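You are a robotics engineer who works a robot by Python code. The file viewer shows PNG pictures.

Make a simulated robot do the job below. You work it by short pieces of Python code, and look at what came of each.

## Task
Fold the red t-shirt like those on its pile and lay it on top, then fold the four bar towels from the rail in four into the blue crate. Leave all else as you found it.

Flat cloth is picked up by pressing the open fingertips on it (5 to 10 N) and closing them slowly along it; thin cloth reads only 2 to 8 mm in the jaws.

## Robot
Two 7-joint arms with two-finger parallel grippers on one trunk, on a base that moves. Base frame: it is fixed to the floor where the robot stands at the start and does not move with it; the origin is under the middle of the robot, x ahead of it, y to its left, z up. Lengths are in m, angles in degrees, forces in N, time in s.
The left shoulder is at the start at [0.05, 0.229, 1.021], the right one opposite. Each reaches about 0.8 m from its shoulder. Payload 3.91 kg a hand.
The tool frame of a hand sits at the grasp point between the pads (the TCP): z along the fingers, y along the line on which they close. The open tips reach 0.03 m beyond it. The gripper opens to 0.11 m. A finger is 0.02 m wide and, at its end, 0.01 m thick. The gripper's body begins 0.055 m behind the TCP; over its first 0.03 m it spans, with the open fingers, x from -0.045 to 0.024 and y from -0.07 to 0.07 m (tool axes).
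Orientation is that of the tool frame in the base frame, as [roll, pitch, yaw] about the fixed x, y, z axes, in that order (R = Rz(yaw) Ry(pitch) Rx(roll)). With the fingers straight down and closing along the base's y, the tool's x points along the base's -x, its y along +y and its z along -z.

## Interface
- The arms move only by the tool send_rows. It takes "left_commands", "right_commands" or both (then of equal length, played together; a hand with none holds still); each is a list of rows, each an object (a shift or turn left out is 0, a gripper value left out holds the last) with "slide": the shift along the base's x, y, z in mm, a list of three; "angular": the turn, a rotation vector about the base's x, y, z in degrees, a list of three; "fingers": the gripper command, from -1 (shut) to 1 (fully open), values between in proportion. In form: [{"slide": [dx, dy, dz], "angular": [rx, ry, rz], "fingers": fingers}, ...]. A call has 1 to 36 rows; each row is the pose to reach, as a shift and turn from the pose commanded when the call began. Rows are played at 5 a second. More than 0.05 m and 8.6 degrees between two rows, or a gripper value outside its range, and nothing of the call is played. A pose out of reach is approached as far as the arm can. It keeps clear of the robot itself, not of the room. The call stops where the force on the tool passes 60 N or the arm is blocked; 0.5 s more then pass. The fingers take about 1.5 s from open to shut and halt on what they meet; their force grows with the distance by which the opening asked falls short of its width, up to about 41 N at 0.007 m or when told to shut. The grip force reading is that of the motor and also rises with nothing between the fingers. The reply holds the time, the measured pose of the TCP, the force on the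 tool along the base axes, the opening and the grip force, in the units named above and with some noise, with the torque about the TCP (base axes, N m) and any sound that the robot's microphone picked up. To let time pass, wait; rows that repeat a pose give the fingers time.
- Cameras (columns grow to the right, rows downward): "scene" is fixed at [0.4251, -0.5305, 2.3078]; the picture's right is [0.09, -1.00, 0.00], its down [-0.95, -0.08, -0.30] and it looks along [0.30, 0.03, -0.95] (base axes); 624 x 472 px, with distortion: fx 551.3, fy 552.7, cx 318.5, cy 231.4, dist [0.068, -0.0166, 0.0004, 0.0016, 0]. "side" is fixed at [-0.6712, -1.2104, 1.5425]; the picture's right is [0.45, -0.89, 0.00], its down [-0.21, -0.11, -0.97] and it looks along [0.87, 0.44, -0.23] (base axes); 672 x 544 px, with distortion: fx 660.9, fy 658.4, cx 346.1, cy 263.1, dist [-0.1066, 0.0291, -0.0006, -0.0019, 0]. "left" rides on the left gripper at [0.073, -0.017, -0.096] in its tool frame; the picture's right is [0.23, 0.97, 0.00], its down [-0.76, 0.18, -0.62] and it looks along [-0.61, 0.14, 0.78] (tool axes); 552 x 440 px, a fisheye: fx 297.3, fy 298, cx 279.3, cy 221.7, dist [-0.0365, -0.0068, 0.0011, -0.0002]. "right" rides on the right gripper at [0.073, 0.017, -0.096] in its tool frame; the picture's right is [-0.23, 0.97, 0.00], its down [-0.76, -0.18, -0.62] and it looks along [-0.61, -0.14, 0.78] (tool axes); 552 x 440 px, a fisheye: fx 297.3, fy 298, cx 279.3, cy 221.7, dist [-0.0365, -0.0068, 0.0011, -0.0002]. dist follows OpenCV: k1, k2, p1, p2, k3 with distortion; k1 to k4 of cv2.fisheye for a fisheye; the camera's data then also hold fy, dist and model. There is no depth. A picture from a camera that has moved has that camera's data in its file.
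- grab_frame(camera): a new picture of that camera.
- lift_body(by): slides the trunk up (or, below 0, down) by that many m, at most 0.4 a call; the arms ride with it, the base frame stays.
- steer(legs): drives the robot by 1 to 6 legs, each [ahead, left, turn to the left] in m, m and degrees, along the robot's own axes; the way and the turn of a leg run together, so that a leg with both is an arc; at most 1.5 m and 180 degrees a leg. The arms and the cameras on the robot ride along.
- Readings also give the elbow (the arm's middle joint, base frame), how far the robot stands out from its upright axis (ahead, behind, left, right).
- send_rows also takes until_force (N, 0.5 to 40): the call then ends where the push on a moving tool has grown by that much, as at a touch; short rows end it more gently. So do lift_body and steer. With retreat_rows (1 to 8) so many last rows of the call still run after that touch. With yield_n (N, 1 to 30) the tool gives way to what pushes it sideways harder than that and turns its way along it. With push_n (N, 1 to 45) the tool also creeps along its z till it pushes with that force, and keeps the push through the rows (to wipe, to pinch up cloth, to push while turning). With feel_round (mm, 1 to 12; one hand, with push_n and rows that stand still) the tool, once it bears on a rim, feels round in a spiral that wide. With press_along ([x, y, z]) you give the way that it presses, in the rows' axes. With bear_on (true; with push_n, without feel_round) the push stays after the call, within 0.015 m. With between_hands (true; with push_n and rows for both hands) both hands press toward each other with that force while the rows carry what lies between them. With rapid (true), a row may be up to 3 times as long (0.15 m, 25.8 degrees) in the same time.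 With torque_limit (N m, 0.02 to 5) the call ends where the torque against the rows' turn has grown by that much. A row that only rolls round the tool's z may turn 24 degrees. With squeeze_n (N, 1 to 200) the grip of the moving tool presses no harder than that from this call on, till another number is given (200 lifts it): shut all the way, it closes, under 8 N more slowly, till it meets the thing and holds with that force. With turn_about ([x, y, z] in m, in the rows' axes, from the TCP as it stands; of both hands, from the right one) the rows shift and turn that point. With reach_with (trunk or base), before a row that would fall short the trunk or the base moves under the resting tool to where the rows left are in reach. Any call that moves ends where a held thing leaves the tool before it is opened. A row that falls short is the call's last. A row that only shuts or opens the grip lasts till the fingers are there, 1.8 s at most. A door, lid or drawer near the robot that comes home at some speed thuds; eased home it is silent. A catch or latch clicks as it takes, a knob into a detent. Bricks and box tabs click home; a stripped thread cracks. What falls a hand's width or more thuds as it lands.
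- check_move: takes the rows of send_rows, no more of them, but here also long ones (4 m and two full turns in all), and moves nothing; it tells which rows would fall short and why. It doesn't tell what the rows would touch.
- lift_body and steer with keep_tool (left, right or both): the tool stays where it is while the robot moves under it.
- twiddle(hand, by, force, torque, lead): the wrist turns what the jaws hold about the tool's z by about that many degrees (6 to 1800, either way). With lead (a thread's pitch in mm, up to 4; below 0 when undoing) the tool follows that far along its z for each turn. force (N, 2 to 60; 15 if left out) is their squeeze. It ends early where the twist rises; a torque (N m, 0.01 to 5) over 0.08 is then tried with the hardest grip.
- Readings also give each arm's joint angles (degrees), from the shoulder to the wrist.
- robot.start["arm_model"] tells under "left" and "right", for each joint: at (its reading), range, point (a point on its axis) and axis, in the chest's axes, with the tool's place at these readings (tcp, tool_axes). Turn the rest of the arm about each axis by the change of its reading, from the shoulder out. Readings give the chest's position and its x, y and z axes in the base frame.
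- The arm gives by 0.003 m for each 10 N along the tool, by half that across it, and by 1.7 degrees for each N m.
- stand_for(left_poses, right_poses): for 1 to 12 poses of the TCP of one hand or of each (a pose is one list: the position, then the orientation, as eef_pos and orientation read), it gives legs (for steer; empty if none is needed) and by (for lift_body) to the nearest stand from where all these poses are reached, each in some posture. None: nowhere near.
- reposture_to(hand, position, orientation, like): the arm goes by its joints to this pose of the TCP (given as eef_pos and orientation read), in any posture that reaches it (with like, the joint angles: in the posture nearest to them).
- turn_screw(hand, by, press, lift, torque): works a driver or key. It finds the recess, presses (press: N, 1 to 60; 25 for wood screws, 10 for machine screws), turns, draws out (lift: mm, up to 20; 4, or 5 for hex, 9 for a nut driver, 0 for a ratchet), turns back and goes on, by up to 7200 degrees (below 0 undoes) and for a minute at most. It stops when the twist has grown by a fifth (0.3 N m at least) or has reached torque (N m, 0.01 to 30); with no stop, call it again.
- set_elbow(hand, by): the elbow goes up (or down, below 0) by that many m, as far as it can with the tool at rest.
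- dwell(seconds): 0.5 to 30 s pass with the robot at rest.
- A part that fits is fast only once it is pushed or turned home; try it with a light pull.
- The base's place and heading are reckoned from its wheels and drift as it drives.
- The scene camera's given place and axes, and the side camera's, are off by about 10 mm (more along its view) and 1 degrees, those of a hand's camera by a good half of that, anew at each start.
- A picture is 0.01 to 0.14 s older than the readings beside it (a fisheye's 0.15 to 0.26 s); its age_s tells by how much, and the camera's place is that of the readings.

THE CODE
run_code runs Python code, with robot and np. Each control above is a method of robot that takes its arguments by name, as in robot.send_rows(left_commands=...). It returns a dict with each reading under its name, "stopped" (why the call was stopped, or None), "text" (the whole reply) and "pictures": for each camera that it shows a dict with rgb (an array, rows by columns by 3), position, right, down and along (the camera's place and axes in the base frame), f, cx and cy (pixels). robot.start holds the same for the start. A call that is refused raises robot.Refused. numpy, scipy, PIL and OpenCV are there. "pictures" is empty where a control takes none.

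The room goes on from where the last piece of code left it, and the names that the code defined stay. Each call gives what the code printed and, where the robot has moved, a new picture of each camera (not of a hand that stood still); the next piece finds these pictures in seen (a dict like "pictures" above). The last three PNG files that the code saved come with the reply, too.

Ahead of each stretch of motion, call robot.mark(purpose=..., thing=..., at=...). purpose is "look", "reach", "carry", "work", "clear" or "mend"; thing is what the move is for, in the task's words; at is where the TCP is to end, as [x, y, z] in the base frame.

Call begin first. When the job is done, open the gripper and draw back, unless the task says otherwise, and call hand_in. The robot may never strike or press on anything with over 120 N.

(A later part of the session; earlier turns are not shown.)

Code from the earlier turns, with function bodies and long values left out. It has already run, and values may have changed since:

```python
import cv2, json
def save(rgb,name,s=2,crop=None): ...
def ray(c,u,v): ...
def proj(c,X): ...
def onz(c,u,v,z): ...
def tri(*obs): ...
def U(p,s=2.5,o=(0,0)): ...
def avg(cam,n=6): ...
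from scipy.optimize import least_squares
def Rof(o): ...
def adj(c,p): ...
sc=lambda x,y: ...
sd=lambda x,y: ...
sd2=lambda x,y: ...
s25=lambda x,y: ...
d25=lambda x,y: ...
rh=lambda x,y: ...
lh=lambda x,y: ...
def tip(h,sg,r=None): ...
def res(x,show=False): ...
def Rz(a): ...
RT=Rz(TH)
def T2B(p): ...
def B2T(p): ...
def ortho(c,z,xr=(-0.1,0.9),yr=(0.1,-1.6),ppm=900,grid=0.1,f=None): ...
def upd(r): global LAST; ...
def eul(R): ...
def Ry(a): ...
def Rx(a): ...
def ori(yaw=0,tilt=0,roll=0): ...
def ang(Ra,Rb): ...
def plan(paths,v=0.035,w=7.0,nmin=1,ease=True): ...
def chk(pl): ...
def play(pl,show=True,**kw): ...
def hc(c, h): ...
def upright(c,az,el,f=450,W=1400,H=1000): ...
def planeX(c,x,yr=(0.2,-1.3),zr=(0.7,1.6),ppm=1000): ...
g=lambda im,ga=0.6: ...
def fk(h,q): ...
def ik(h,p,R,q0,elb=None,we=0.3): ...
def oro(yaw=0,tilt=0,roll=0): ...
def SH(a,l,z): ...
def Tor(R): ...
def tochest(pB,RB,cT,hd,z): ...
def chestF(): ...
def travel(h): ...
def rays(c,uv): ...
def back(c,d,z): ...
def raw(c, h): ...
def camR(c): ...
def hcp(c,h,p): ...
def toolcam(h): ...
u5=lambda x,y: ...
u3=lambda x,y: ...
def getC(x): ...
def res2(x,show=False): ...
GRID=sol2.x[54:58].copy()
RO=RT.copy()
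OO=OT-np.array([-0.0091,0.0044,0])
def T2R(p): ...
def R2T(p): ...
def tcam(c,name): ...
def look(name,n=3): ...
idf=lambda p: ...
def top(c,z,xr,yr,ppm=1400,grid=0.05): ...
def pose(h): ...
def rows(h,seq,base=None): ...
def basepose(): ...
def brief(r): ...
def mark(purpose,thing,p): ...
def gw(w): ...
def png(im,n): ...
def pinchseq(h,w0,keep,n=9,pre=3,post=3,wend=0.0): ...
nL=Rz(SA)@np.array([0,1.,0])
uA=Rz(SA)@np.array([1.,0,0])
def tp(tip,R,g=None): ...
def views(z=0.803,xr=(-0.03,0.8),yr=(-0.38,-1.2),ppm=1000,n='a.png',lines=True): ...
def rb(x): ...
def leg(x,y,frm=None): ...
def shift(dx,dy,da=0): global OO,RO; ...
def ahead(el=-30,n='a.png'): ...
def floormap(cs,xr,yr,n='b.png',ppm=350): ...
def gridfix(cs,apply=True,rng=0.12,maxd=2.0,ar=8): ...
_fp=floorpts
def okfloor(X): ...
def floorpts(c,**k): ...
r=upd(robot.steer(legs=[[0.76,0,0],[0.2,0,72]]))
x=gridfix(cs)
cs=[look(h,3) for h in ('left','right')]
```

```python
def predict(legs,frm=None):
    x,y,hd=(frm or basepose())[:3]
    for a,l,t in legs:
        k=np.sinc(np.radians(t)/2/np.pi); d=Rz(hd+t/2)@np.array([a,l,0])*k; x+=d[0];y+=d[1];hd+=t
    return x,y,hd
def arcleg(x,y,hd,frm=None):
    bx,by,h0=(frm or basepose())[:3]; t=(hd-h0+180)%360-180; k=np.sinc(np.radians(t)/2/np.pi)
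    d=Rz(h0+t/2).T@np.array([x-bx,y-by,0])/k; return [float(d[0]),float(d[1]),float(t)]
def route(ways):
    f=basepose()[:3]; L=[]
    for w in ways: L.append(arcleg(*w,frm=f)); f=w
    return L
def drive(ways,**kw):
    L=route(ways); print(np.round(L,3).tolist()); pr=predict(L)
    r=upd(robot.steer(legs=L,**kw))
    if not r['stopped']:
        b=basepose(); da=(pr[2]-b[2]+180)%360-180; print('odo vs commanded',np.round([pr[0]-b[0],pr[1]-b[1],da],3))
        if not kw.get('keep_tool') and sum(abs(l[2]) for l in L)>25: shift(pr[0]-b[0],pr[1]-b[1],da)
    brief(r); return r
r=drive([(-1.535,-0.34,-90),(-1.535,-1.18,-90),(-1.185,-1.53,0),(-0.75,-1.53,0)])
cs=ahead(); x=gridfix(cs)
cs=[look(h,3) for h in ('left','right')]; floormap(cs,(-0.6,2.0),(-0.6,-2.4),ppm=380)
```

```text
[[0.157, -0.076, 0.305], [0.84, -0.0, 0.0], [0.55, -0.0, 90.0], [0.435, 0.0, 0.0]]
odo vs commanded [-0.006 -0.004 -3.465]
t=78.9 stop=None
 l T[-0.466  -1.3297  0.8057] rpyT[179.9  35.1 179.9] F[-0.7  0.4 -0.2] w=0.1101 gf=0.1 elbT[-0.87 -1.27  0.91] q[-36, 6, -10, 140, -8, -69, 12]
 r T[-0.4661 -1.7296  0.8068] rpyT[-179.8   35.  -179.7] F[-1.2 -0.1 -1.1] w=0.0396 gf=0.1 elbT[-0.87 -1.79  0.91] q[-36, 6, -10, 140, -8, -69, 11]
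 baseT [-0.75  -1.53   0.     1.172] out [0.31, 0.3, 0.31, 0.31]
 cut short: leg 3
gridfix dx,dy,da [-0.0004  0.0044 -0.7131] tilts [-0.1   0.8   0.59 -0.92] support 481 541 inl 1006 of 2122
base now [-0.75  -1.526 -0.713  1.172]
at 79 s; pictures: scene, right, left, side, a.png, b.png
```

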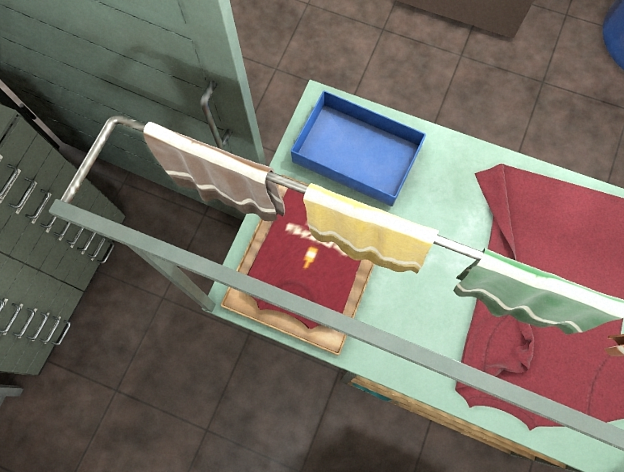

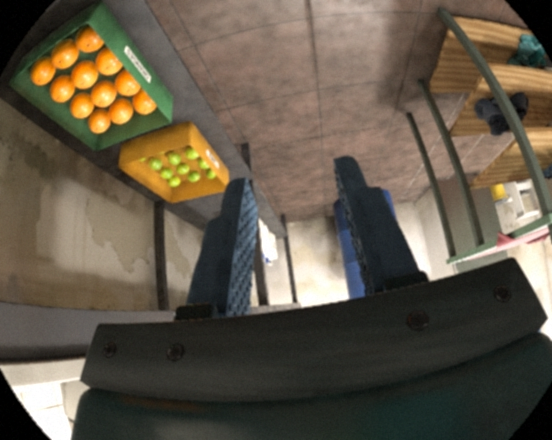

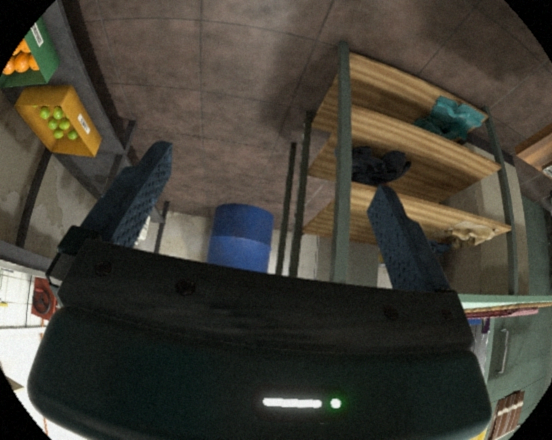

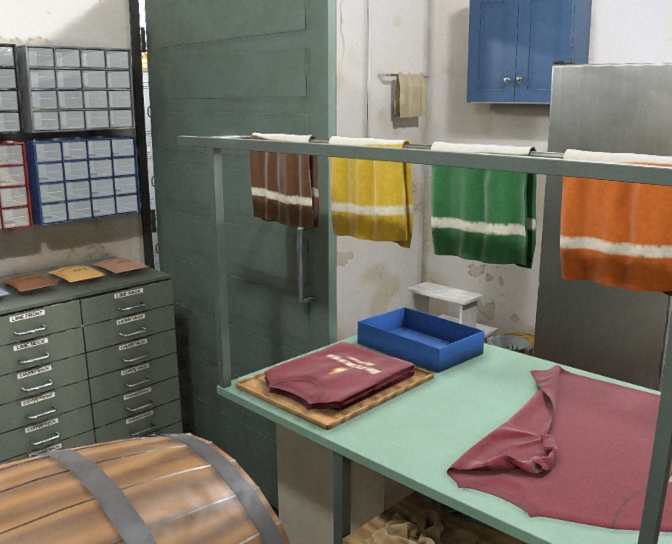

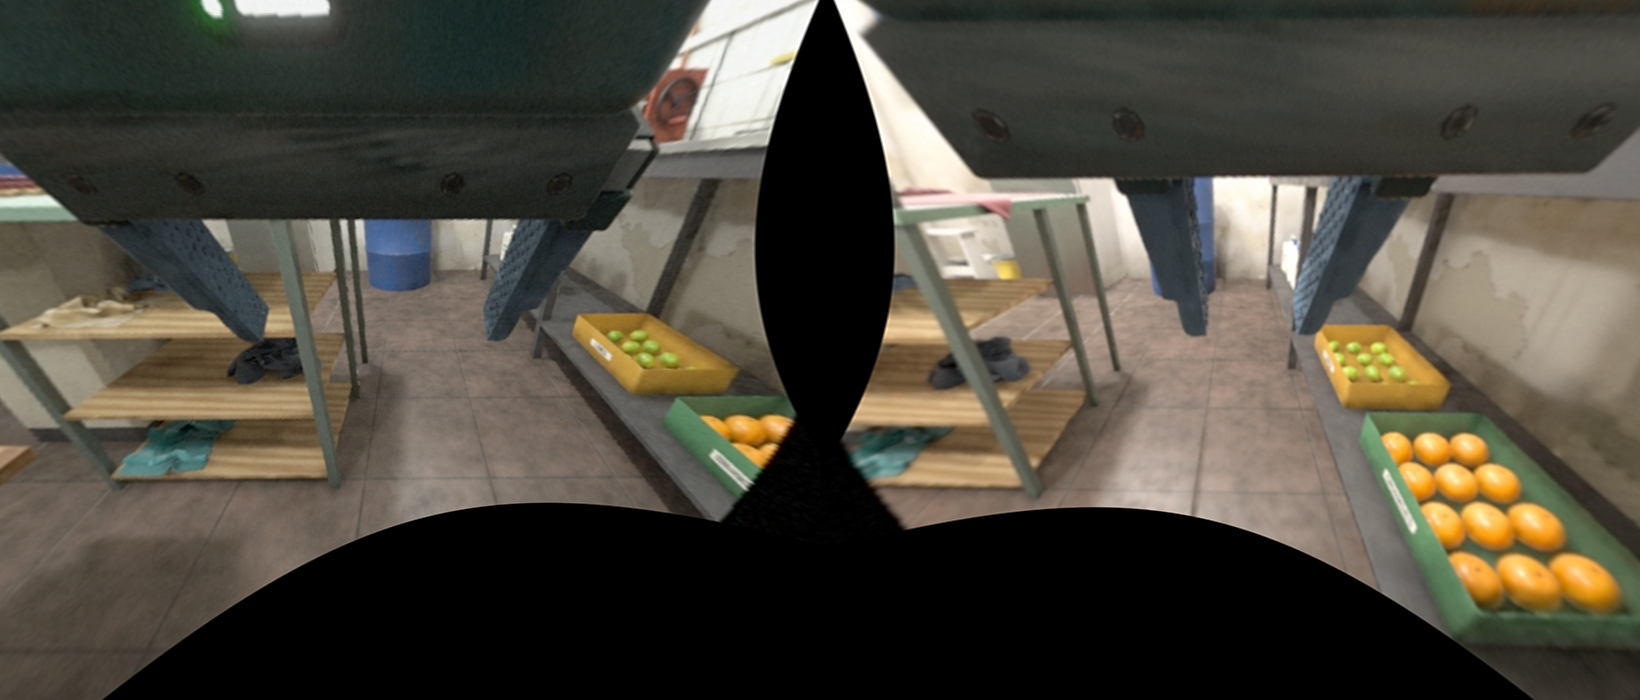

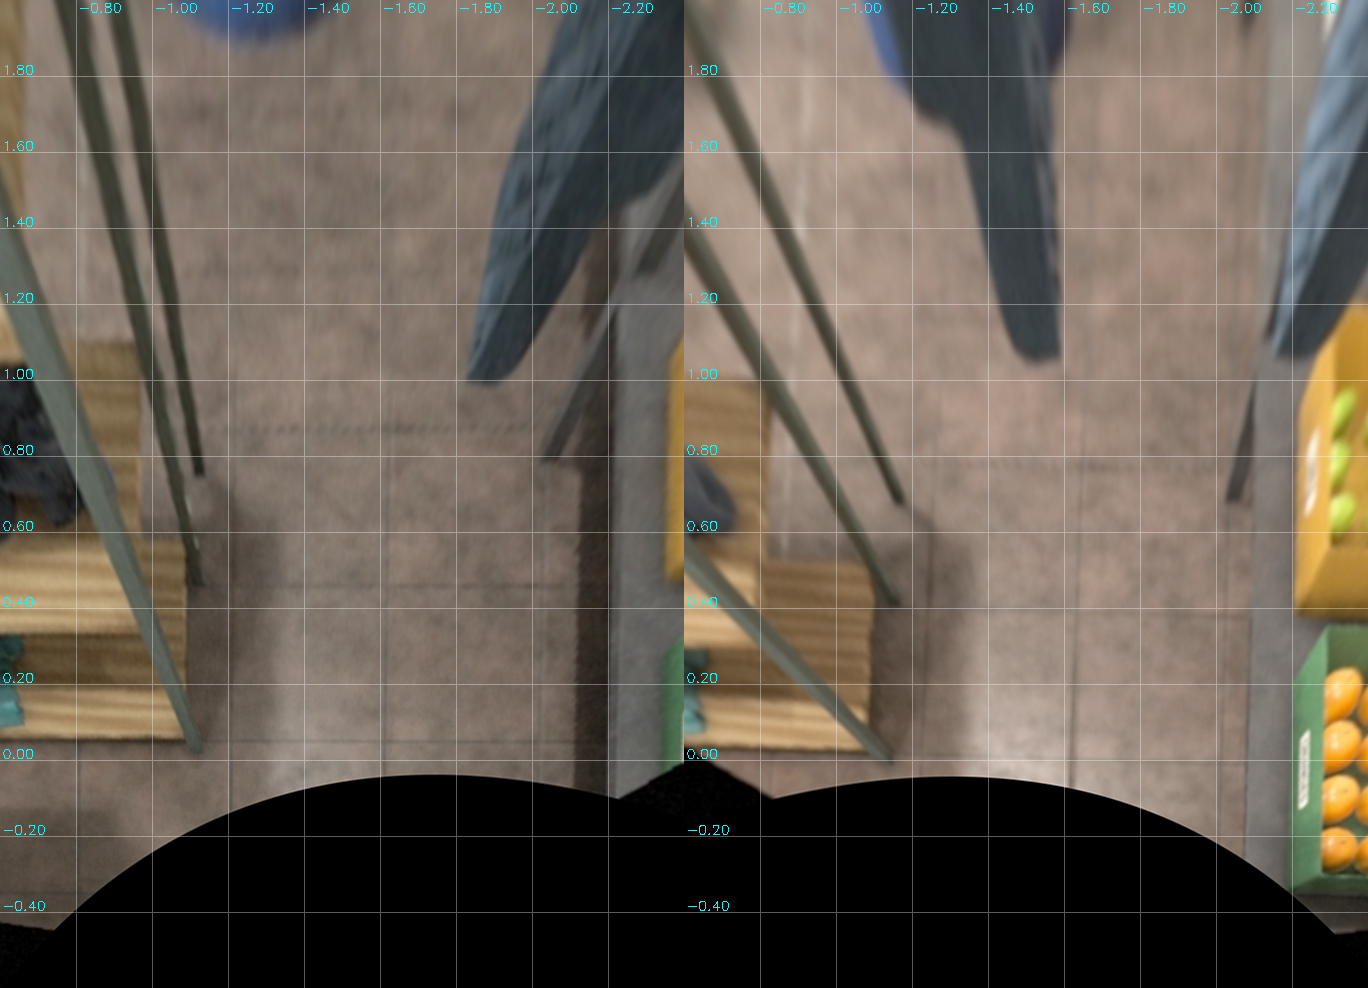

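```python
r=upd(robot.lift_body(by=0.08))
r=drive([(0.42,-1.56,0),(0.525,-1.50,93.3),(0.52,-1.41,93.3)])
cs=ahead(-35)
```

```text
[[1.17, -0.027, 0.713], [0.13, -0.039, 93.3], [0.09, -0.0, 0.0]]
t=94.0 stop=stopped in leg 3: the robot was blocked (the scanner: something stands in the base's way); the commanded pose is now the measured one
 l T[ 0.3164 -1.1856  0.8853] rpyT[179.9  35.1 -81. ] F[-0.3 -0.9 -0.4] w=0.1101 gf=0.1 elbT[ 0.32 -1.59  0.99] q[-36, 6, -10, 140, -8, -69, 12]
 r T[ 0.7113 -1.1229  0.8864] rpyT[-179.8   35.   -80.6] F[ 0.4 -1.  -1.7] w=0.0396 gf=0.1 elbT[ 0.83 -1.51  0.99] q[-36, 6, -10, 140, -8, -69, 11]
 baseT [ 0.559 -1.435 99.039  1.252] out [0.31, 0.3, 0.31, 0.31]
 stops so far: 1 | stopped in leg 3: the robot was blocked (the scanner: something stands in the base's way); the commanded pose is now the measured one
at 94 s; pictures: scene, right, left, side, a.png
```

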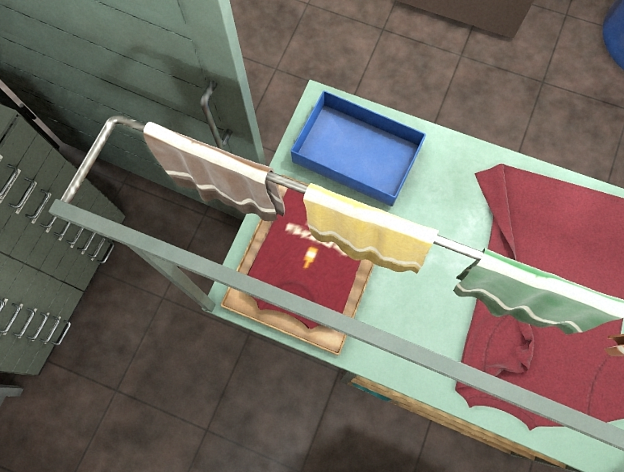

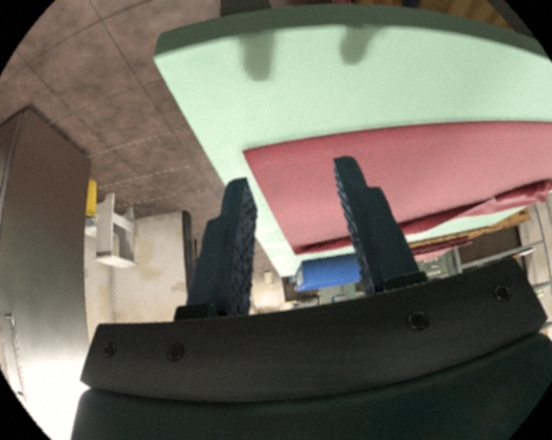

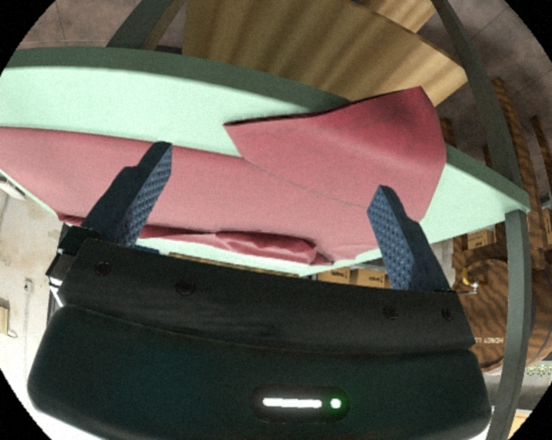

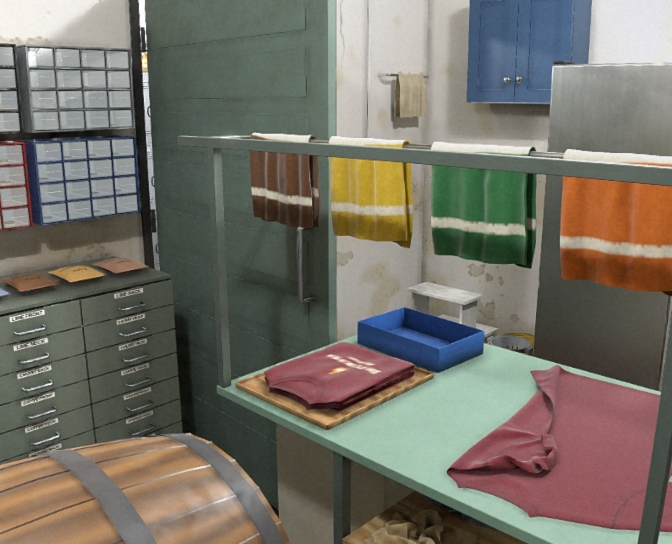

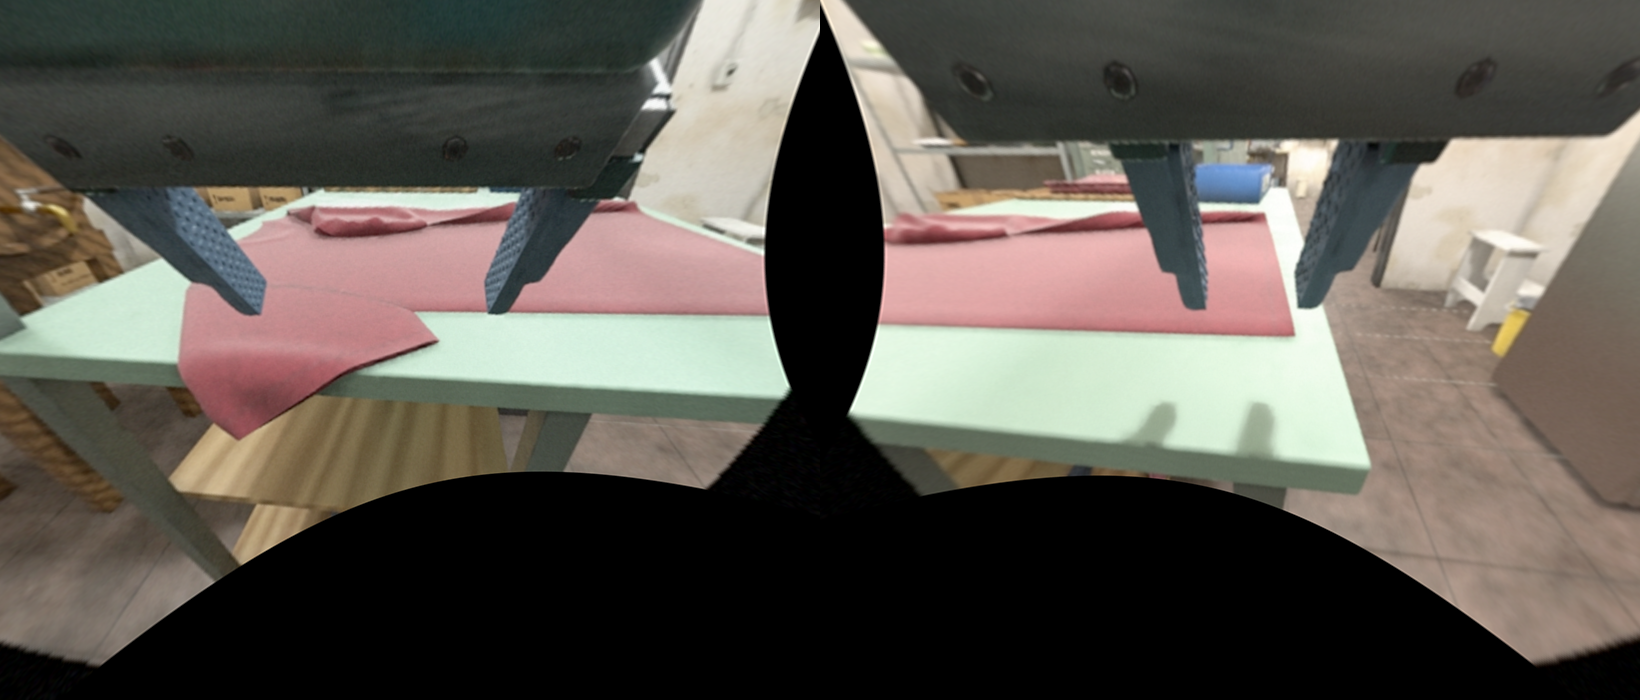

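```python
shift(-0.02,0,-4.5)
def both(z,xr,yr,ppm=1000,n='a.png',lines=True,cams=('left','right'),stack=np.hstack):
    ims=[]
    for h in cams:
        im=top(look(h),z,xr,yr,ppm)
        if lines:
            for l in (0.1375,-0.1375,-0.248):
                q=[SH(t,l,0) for t in (0,0.7)]; q=[(int((yr[0]-p[1])*ppm),int((xr[1]-p[0])*ppm)) for p in q]; cv2.line(im,q[0],q[1],(255,255,0),1)
        ims.append(im)
    png(stack(ims),n)
both(0.801,(-0.05,0.85),(-0.6,-1.25),1250)
cs=[look(h) for h in ('left','right')]; x=gridfix(cs,apply=False)
save(cs[0]['rgb'],'b.png',3); save(cs[1]['rgb'],'c.png',3)
```

```text
gridfix dx,dy,da [0.0027 0.0216 1.5435] tilts [-0.09 -0.06  0.29 -0.08] support 538 254 inl 665 of 1041
at 94 s; pictures: a.png, b.png, c.png
```

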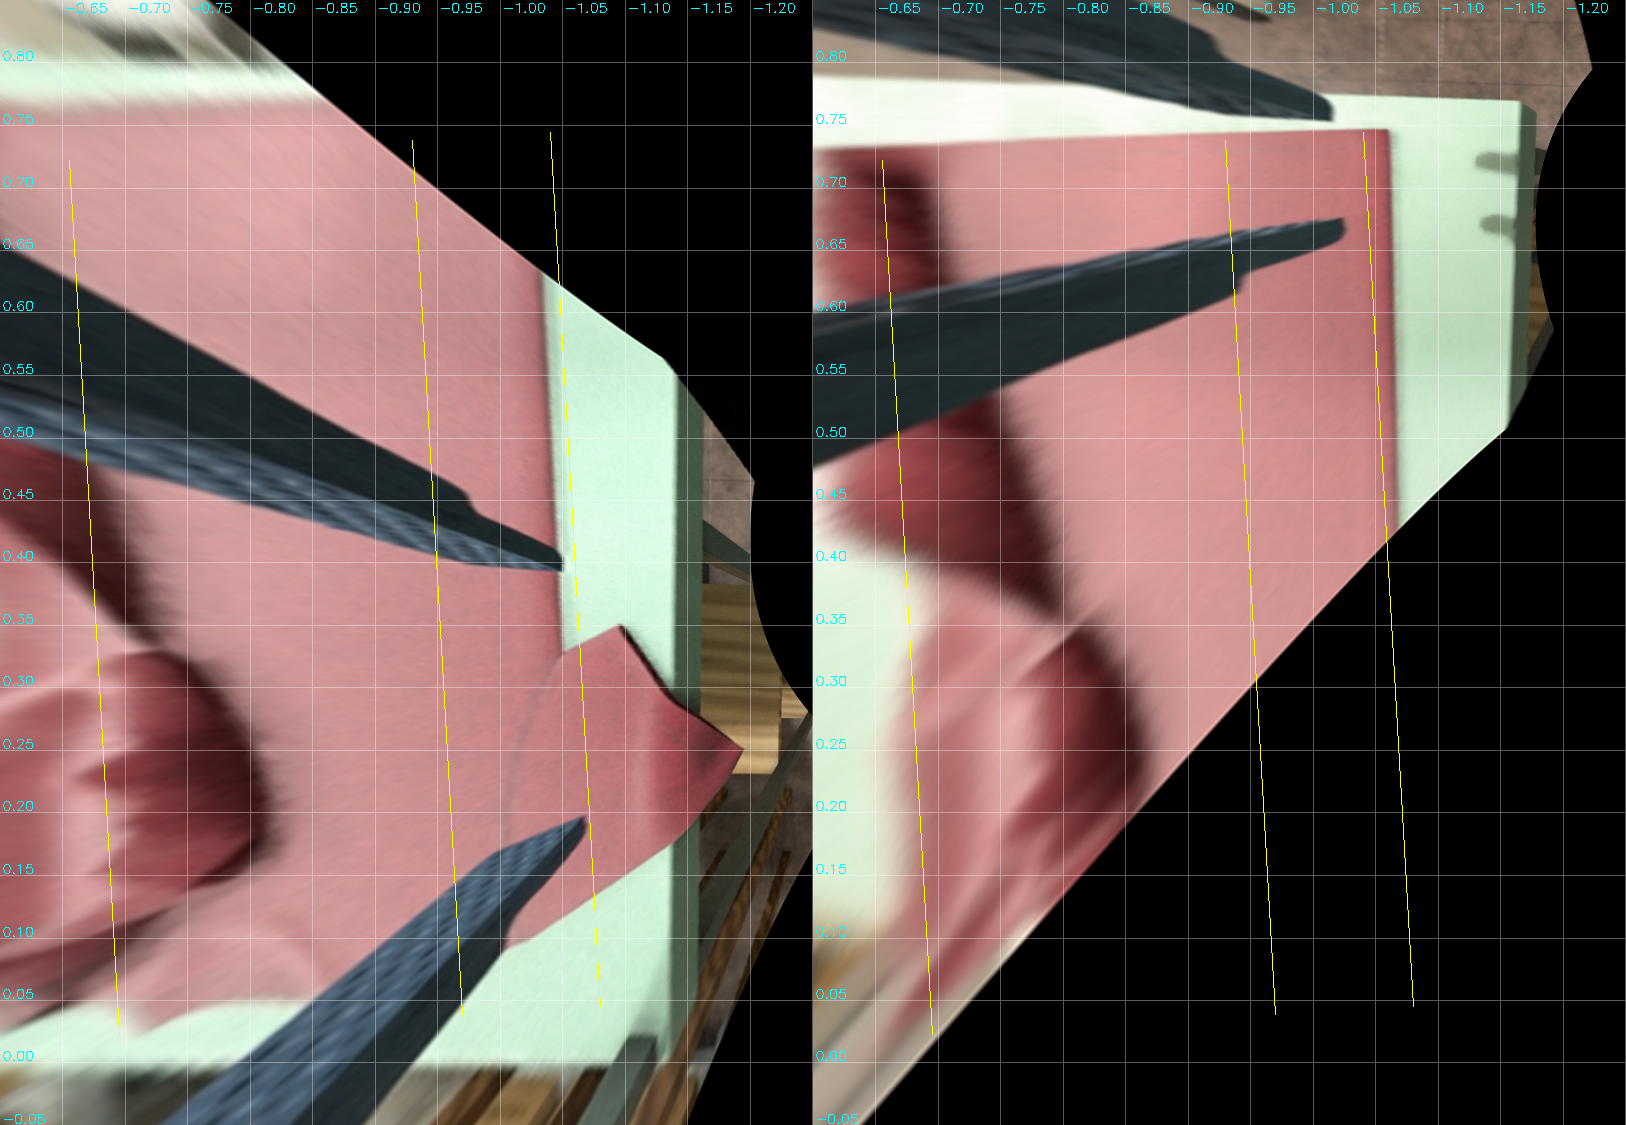

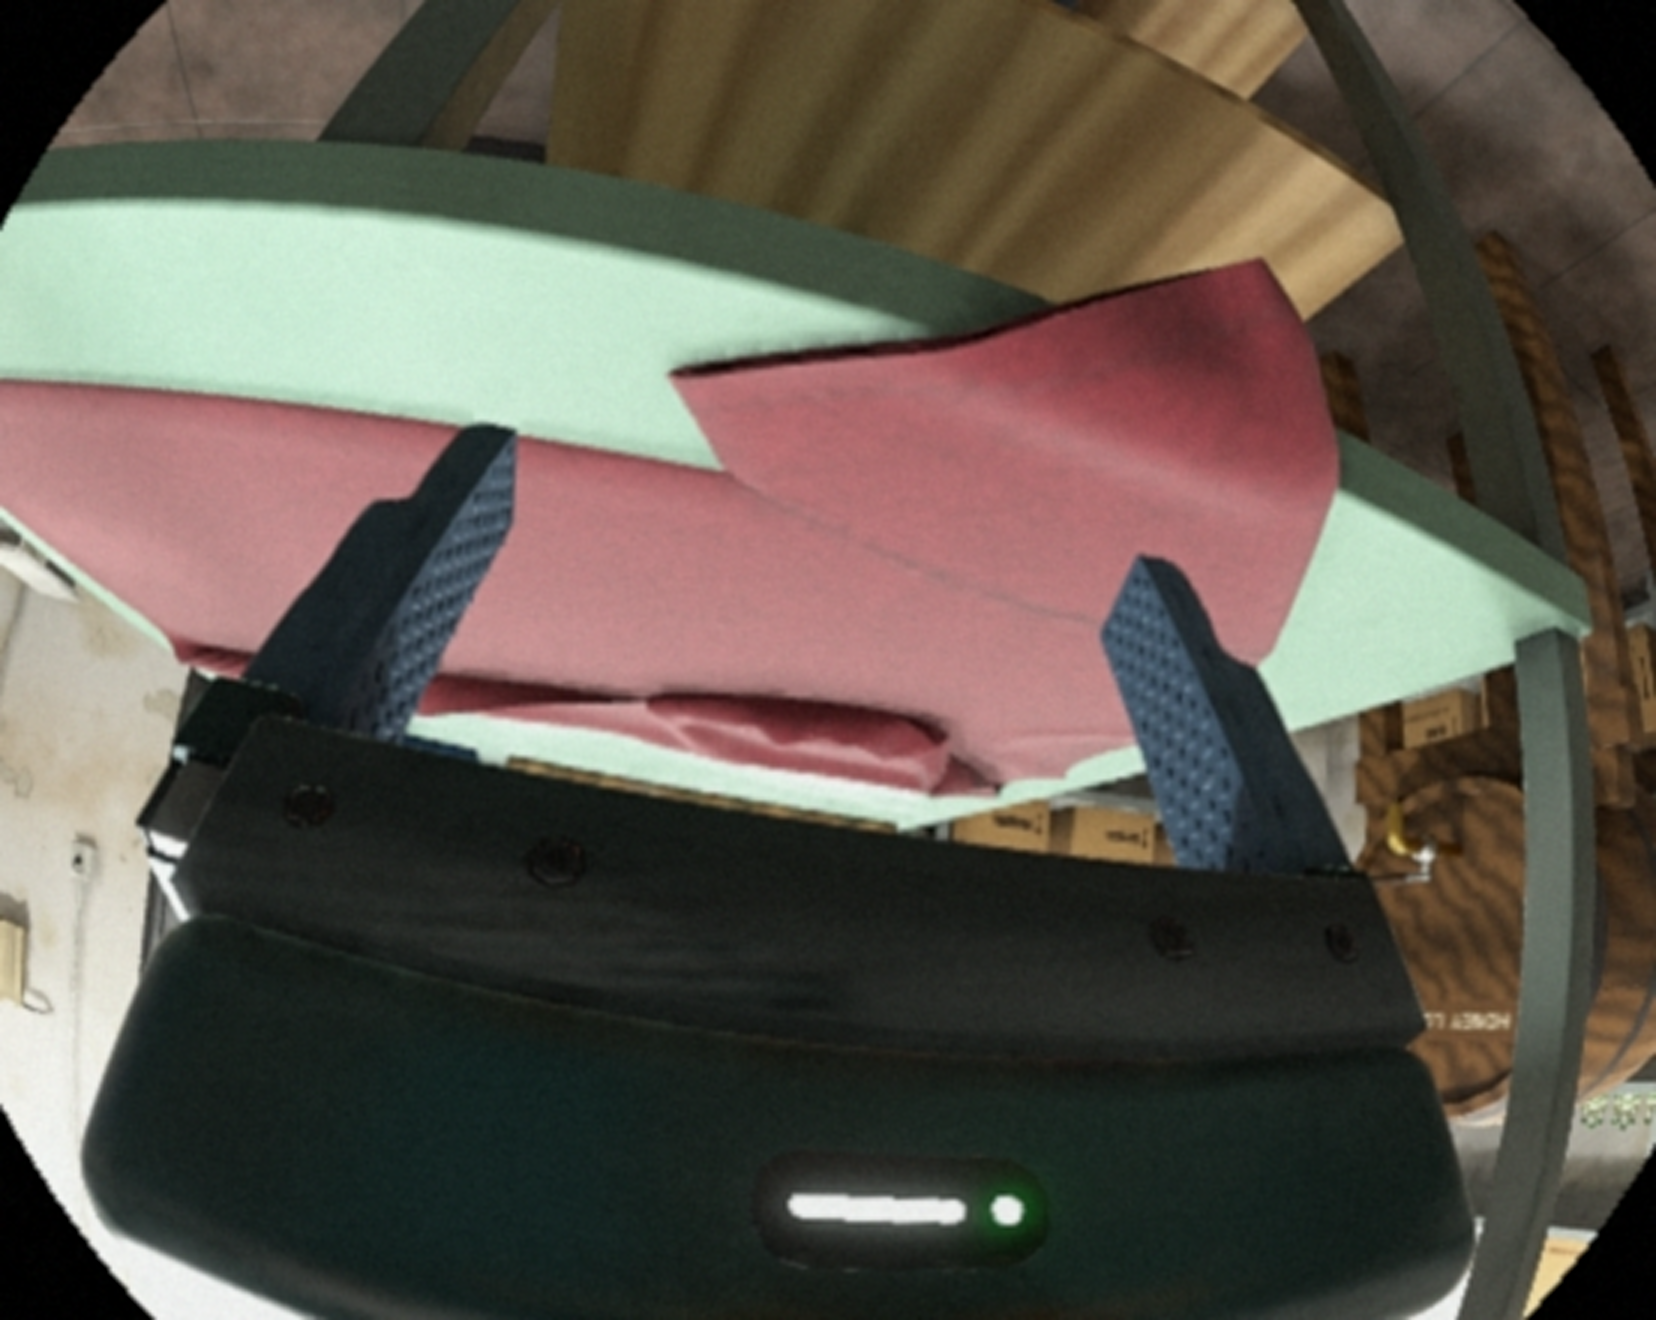

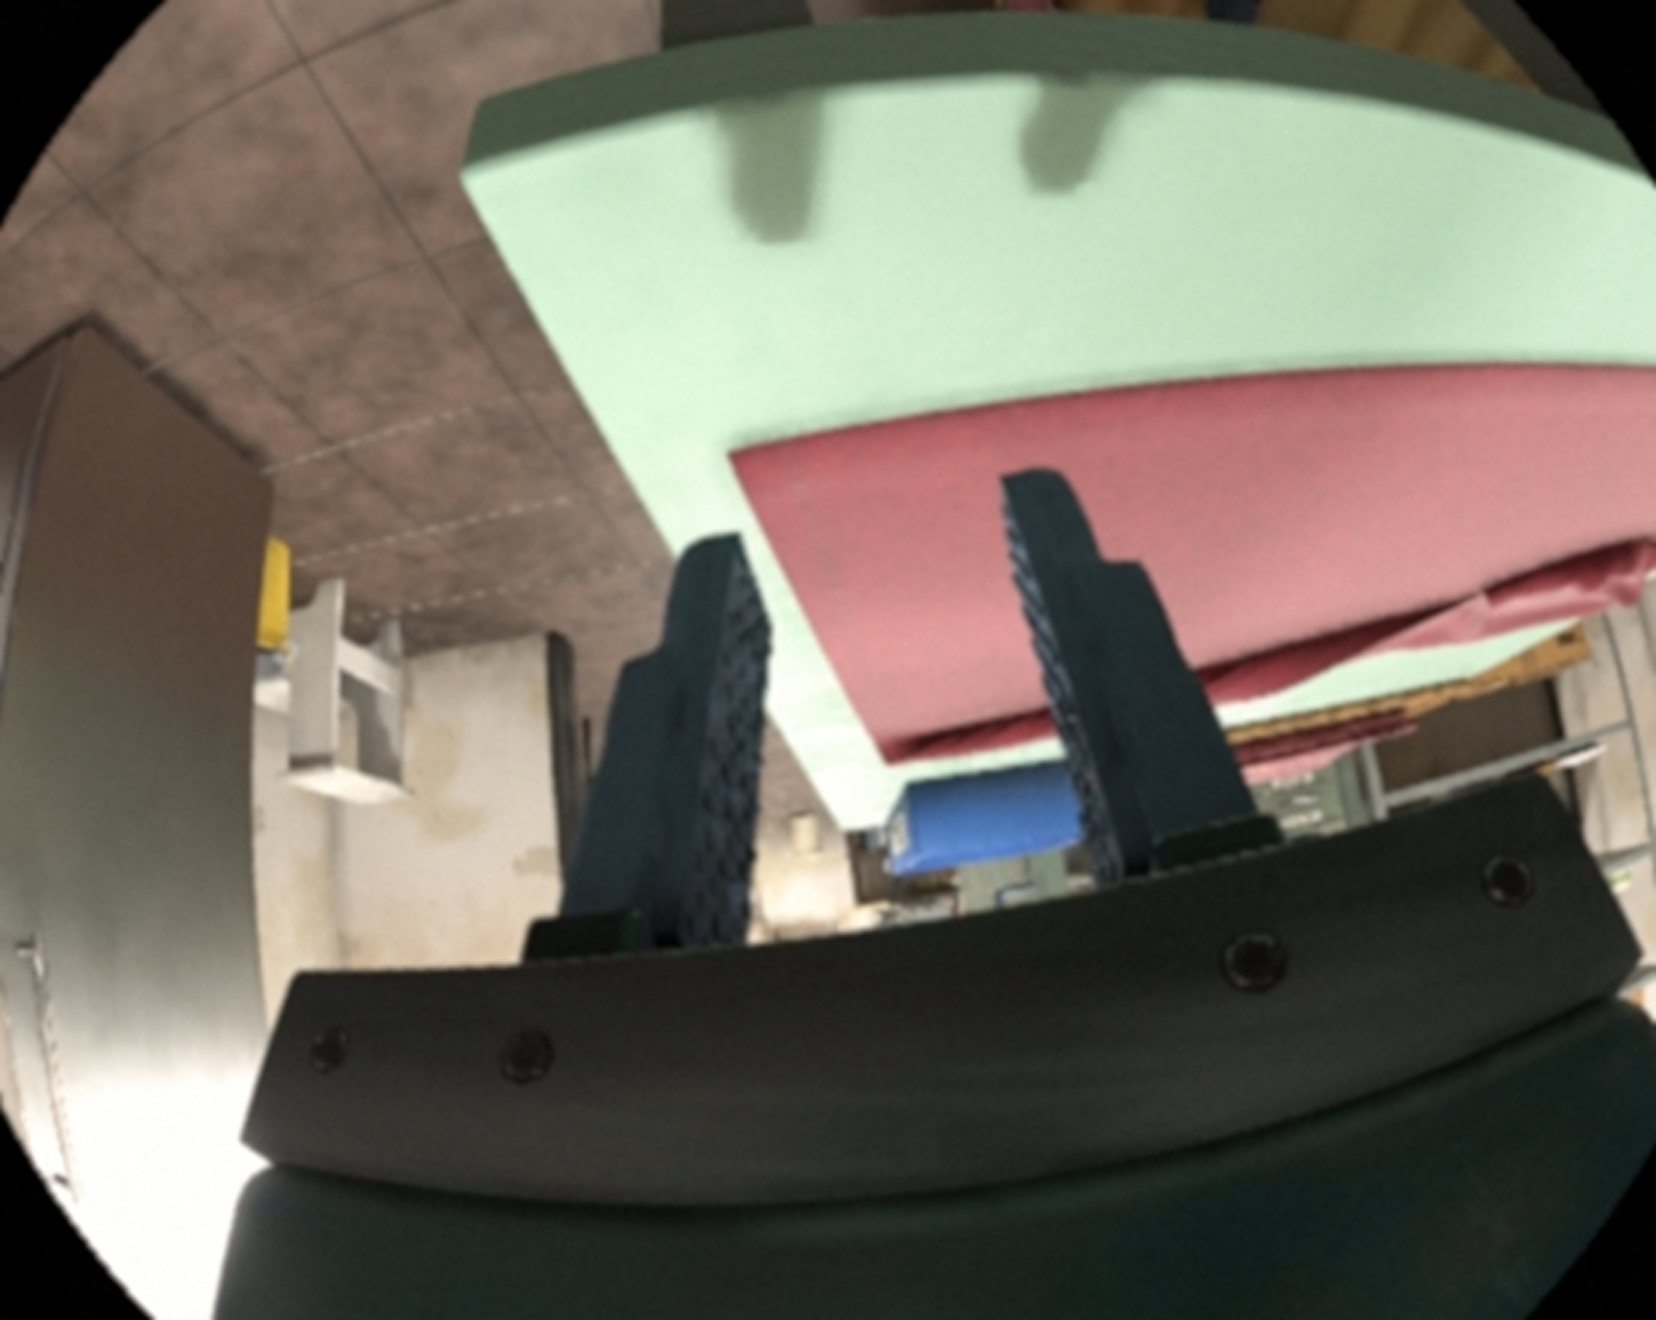

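```python
def linefit(cs,obs,show=True):
    """obs[i]: list of (uv, P, dirn or None) ; P may be callable of yE"""
    b=np.array([*basepose()[:2],0])
    def cam(x,i):
        c=dict(cs[i]); c['position']=Rz(x[2])@(c['position']-b)+b+[x[0],x[1],0]
        for k in ['right','down','along']: c[k]=Rz(x[2])@c[k]
        return adj(c,x[4+6*i:10+6*i])
    def f(x):
        r=[(x[3]+1.143)/0.01]
        for i in range(len(cs)):
            r+=list(x[4+6*i:7+6*i]/0.004)+list(x[7+6*i:10+6*i]/0.6); c=cam(x,i)
            for uv,Pn,dr in obs[i]:
                Pn=np.array(Pn(x[3]) if callable(Pn) else Pn,float); o,d=ray(c,*uv); dist=np.linalg.norm(Pn-o)
                if dr is None: r+=list(np.cross(d,Pn-o)/(dist/300+0.001))
                else:
                    n=np.cross(d,dr); n/=np.linalg.norm(n); r.append(n@(Pn-o)/0.0015)
        return np.array(r)
    s=least_squares(f,np.r_[0,0,0,-1.143,np.zeros(6*len(cs))],x_scale='jac',loss='soft_l1')
    if show: print(s.x[:4],s.x[4:].reshape(-1,6),np.round(s.fun,1))
    return s.x,[cam(s.x,i) for i in range(len(cs))]
ZT=0.799; ex_=np.array([1.,0,0]); ey_=np.array([0,1.,0])
E=lambda yE:[0.4,yE,ZT]
oL=[(u3(724,470),SH(.286,-.2505,.802),None),(u3(670,374),SH(.305,-.298,.803),None),(u3(1588,632),lambda y:[-0.001,y,ZT],None),(u3(898,829),[0,0.002,ZT],None),
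 (u3(160,199),E,ex_),(u3(600,238),E,ex_),(u3(1400,517),E,ex_),(u3(10,381),SH(.5,-.248,.801),uA),(u3(300,400),SH(.45,-.248,.801),uA),(u3(1400,695),[-0.001,-1,ZT],ey_)]
oR=[(u3(729,455),SH(.699,-.246,.801),None),(u3(463,178),lambda y:[0.768,y,ZT],None),(u3(800,92),E,ex_),(u3(1100,72),E,ex_),(u3(1600,152),E,ex_),(u3(600,425),[0.768,-1,ZT],ey_),(u3(845,831),[0.768,0,ZT],None),
 (u3(1100,385),SH(.6,-.247,.801),uA),(u3(1500,362),SH(.5,-.248,.801),uA),(u3(820,630),SH(.699,-.1,.801),nL)]
x,cf=linefit(cs,[oL,oR])
o,d=ray(cf[0],*u3(1263,260)); C1=SH(.305,-.298,.803)
for z in (0.80,0.785,0.77,0.76,0.75): X=o+d*(z-o[2])/d[2]; print(X,np.linalg.norm(X-C1))
print(SH(.170,-.38,0),[onz(cf[0],*u3(*p),.802) for p in [(1338,480),(950,347)]])
```

```text
[ 0.0066 -0.0028  1.7489 -1.1502] [[ 0.0004 -0.0047 -0.0019  0.463   0.0259 -1.5455]
 [-0.0004  0.0047  0.003   0.8684  0.2988  0.1115]] [ -0.7   0.1  -1.2  -0.5   0.8   0.   -2.6  -0.2   0.1   0.2  -0.4  -0.   -0.1  -0.7   0.1   2.2   4.1  -0.6 -18.   -0.6  -1.1   0.2   1.   -0.3
   0.3  -0.1   1.2   0.8   1.4   0.5   0.2   0.1  -0.3  -0.5  -0.6   0.5   0.1  -0.1  -0.1  -0.3  -1.1  -0.1   0.2   1.6  -1.1   0.4   1.6]
[ 0.2527 -1.2073  0.8   ] 0.13719946436899227
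[ 0.2411 -1.1962  0.785 ] 0.13998565849437813
[ 0.2296 -1.185   0.77  ] 0.1460689736913818
[ 0.2218 -1.1776  0.76  ] 0.15176942060430182
[ 0.2141 -1.1701  0.75  ] 0.15862513342735887
[ 0.2222 -1.2026  0.    ] [array([ 0.1829, -1.156 ,  0.802 ]), array([ 0.2945, -1.1494,  0.802 ])]
at 94 s; pictures: none, as the robot has not moved
```

```python
oL.pop(3)
x,cf=linefit(cs,[oL,oR])
o,d=ray(cf[0],*u3(1263,260))
for z in (0.80,0.785,0.77,0.76,0.75): X=o+d*(z-o[2])/d[2]; print(X,np.linalg.norm(X-C1))
print(SH(.170,-.38,0),[onz(cf[0],*u3(*p),.802) for p in [(1338,480),(950,347)]])
png(np.hstack([top(c,0.801,(-0.05,0.85),(-0.6,-1.25),1250) for c in cf]),'a.png')
```

```text
[ 0.011   0.0032  1.9974 -1.148 ] [[ 0.0023 -0.0019 -0.0023 -0.4357  0.5921 -0.4013]
 [-0.0023  0.0019  0.0006  0.9283  0.3988  0.0467]] [-0.5  0.6 -0.5 -0.6 -0.7  1.  -0.7  0.1 -0.1 -0.1 -0.7 -0.1 -0.1 -0.2 -0.1  0.6  0.5 -0.7 -0.6  0.8 -0.6  0.2 -0.6  0.5  0.1  1.5  0.7  0.1  0.
 -0.2 -0.3 -0.7  0.6  0.1 -0.  -0.  -0.5 -1.   0.1  0.1  1.1 -1.   0.4  1.6]
[ 0.2556 -1.2042  0.8   ] 0.13296787181803957
[ 0.2436 -1.1936  0.785 ] 0.13648160539964183
[ 0.2317 -1.183   0.77  ] 0.14330141761778956
[ 0.2237 -1.1759  0.76  ] 0.14947037711163103
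[ 0.2157 -1.1688  0.75  ] 0.15676330168523467
[ 0.2222 -1.2026  0.    ] [array([ 0.1852, -1.155 ,  0.802 ]), array([ 0.2963, -1.1472,  0.802 ])]
at 94 s; pictures: a.png
```

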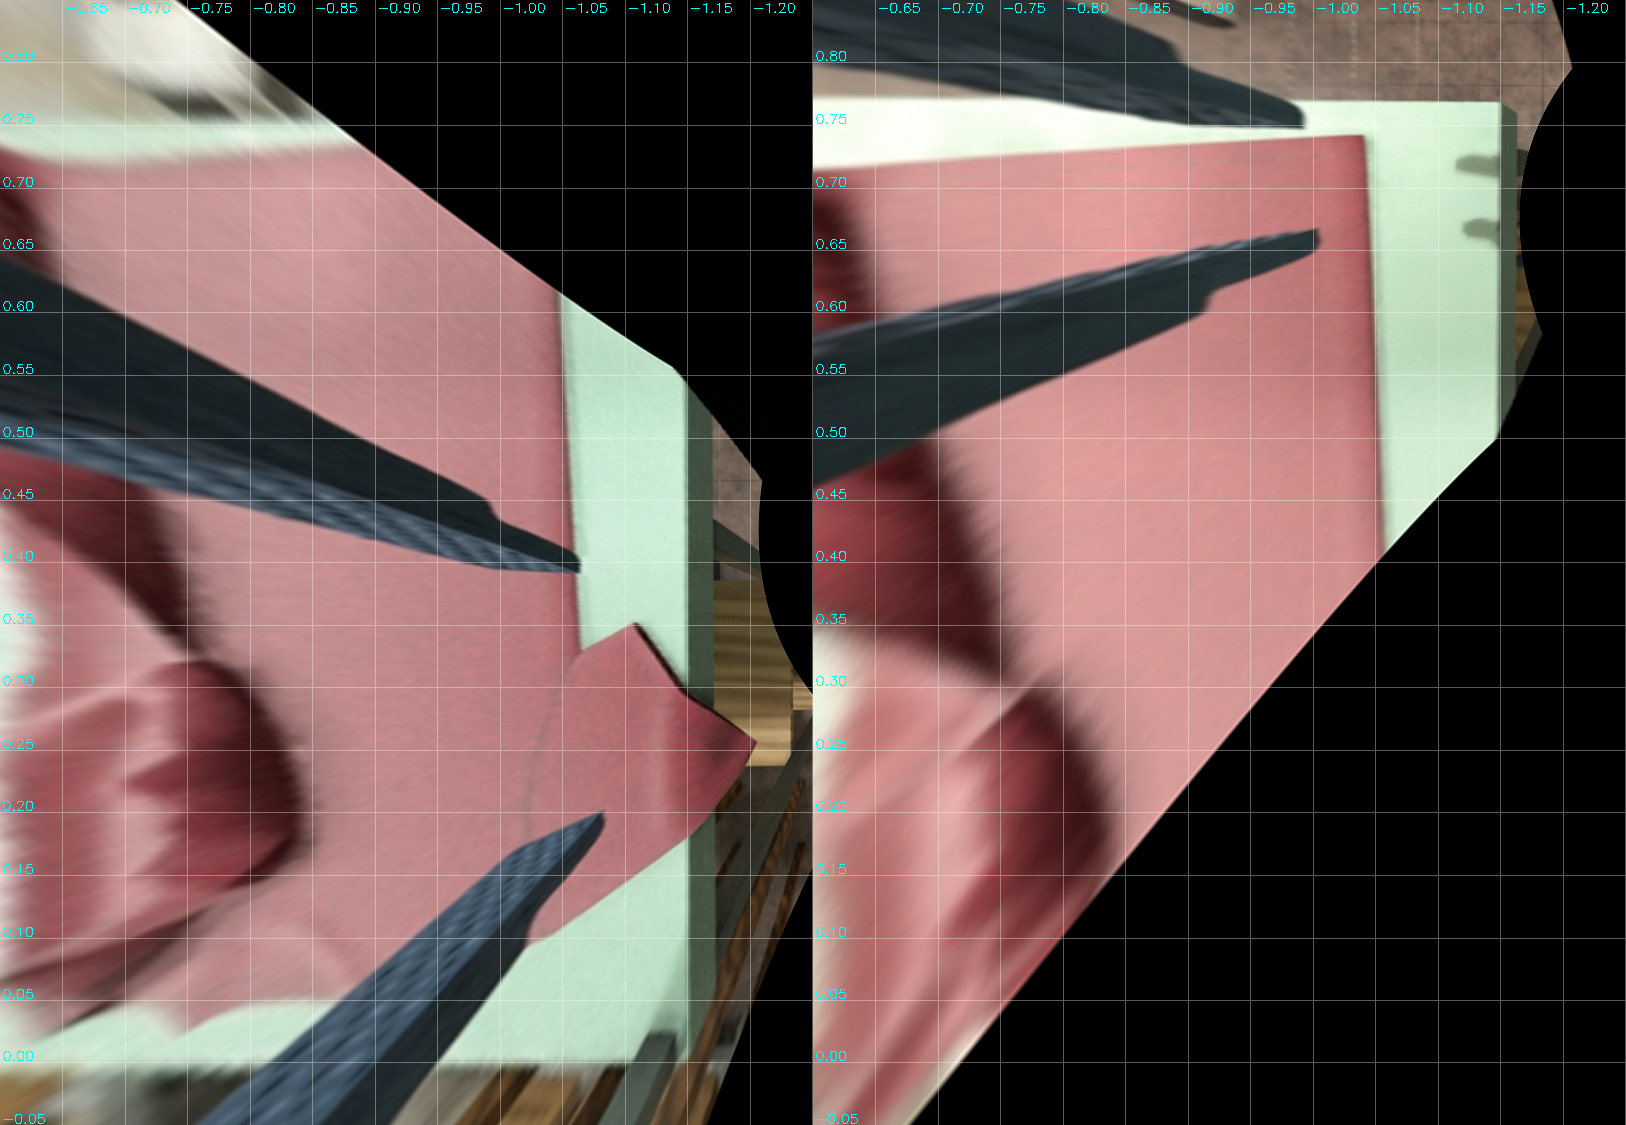

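```python
shift(*x[:3]); print(np.round(basepose(),3)); VL0=cf[0]
RL=ori(93.3,25); RR=ori(183.3)
HC=SH(.678,-.2365,0)
pl=plan({'left':[tp([0.232,-1.175,0.835],RL,1)],'right':[tp(HC+[0,0,0.845],RR,gw(0.045))]})
print(len(pl['left']),chk(pl))
mark('reach','red t-shirt, right sleeve and hem corner',[0.232,-1.175,0.785])
r=play(pl)
cl,cr=look('left'),look('right')
save(cl['rgb'],'a.png',3); png(top(cr,0.801,(0.55,0.82),(-0.9,-1.2),3000,0.02),'b.png')
```

```text
[ 0.55  -1.431 96.536  1.252]
15 every row is in reach
t=97.3 stop=None
 l T[ 0.2329 -1.1879  0.8622] rpyT[-179.9   24.9  -86.4] F[-0.1 -0.6  0.1] w=0.1101 gf=0.1 elbT[ 0.23 -1.57  1.  ] q[-34, 19, 7, 135, 17, -76, 6]
 r T[ 0.7213 -1.0298  0.875 ] rpyT[-179.9   -0.2    3.1] F[ 0.7 -0.2 -0.2] w=0.0447 gf=0.1 elbT[ 0.91 -1.25  1.  ] q[15, 31, -29, 111, 36, -106, -50]
 baseT [ 0.55  -1.431 96.536  1.252] out [0.44, 0.3, 0.39, 0.46]
 left joints allow a turn about the tool's z of: [240.0, -50.0] | right joints allow a turn about the tool's z of: [240.0, -140.0] | stops so far: 1
at 97 s; pictures: scene, right, left, side, a.png, b.png
```

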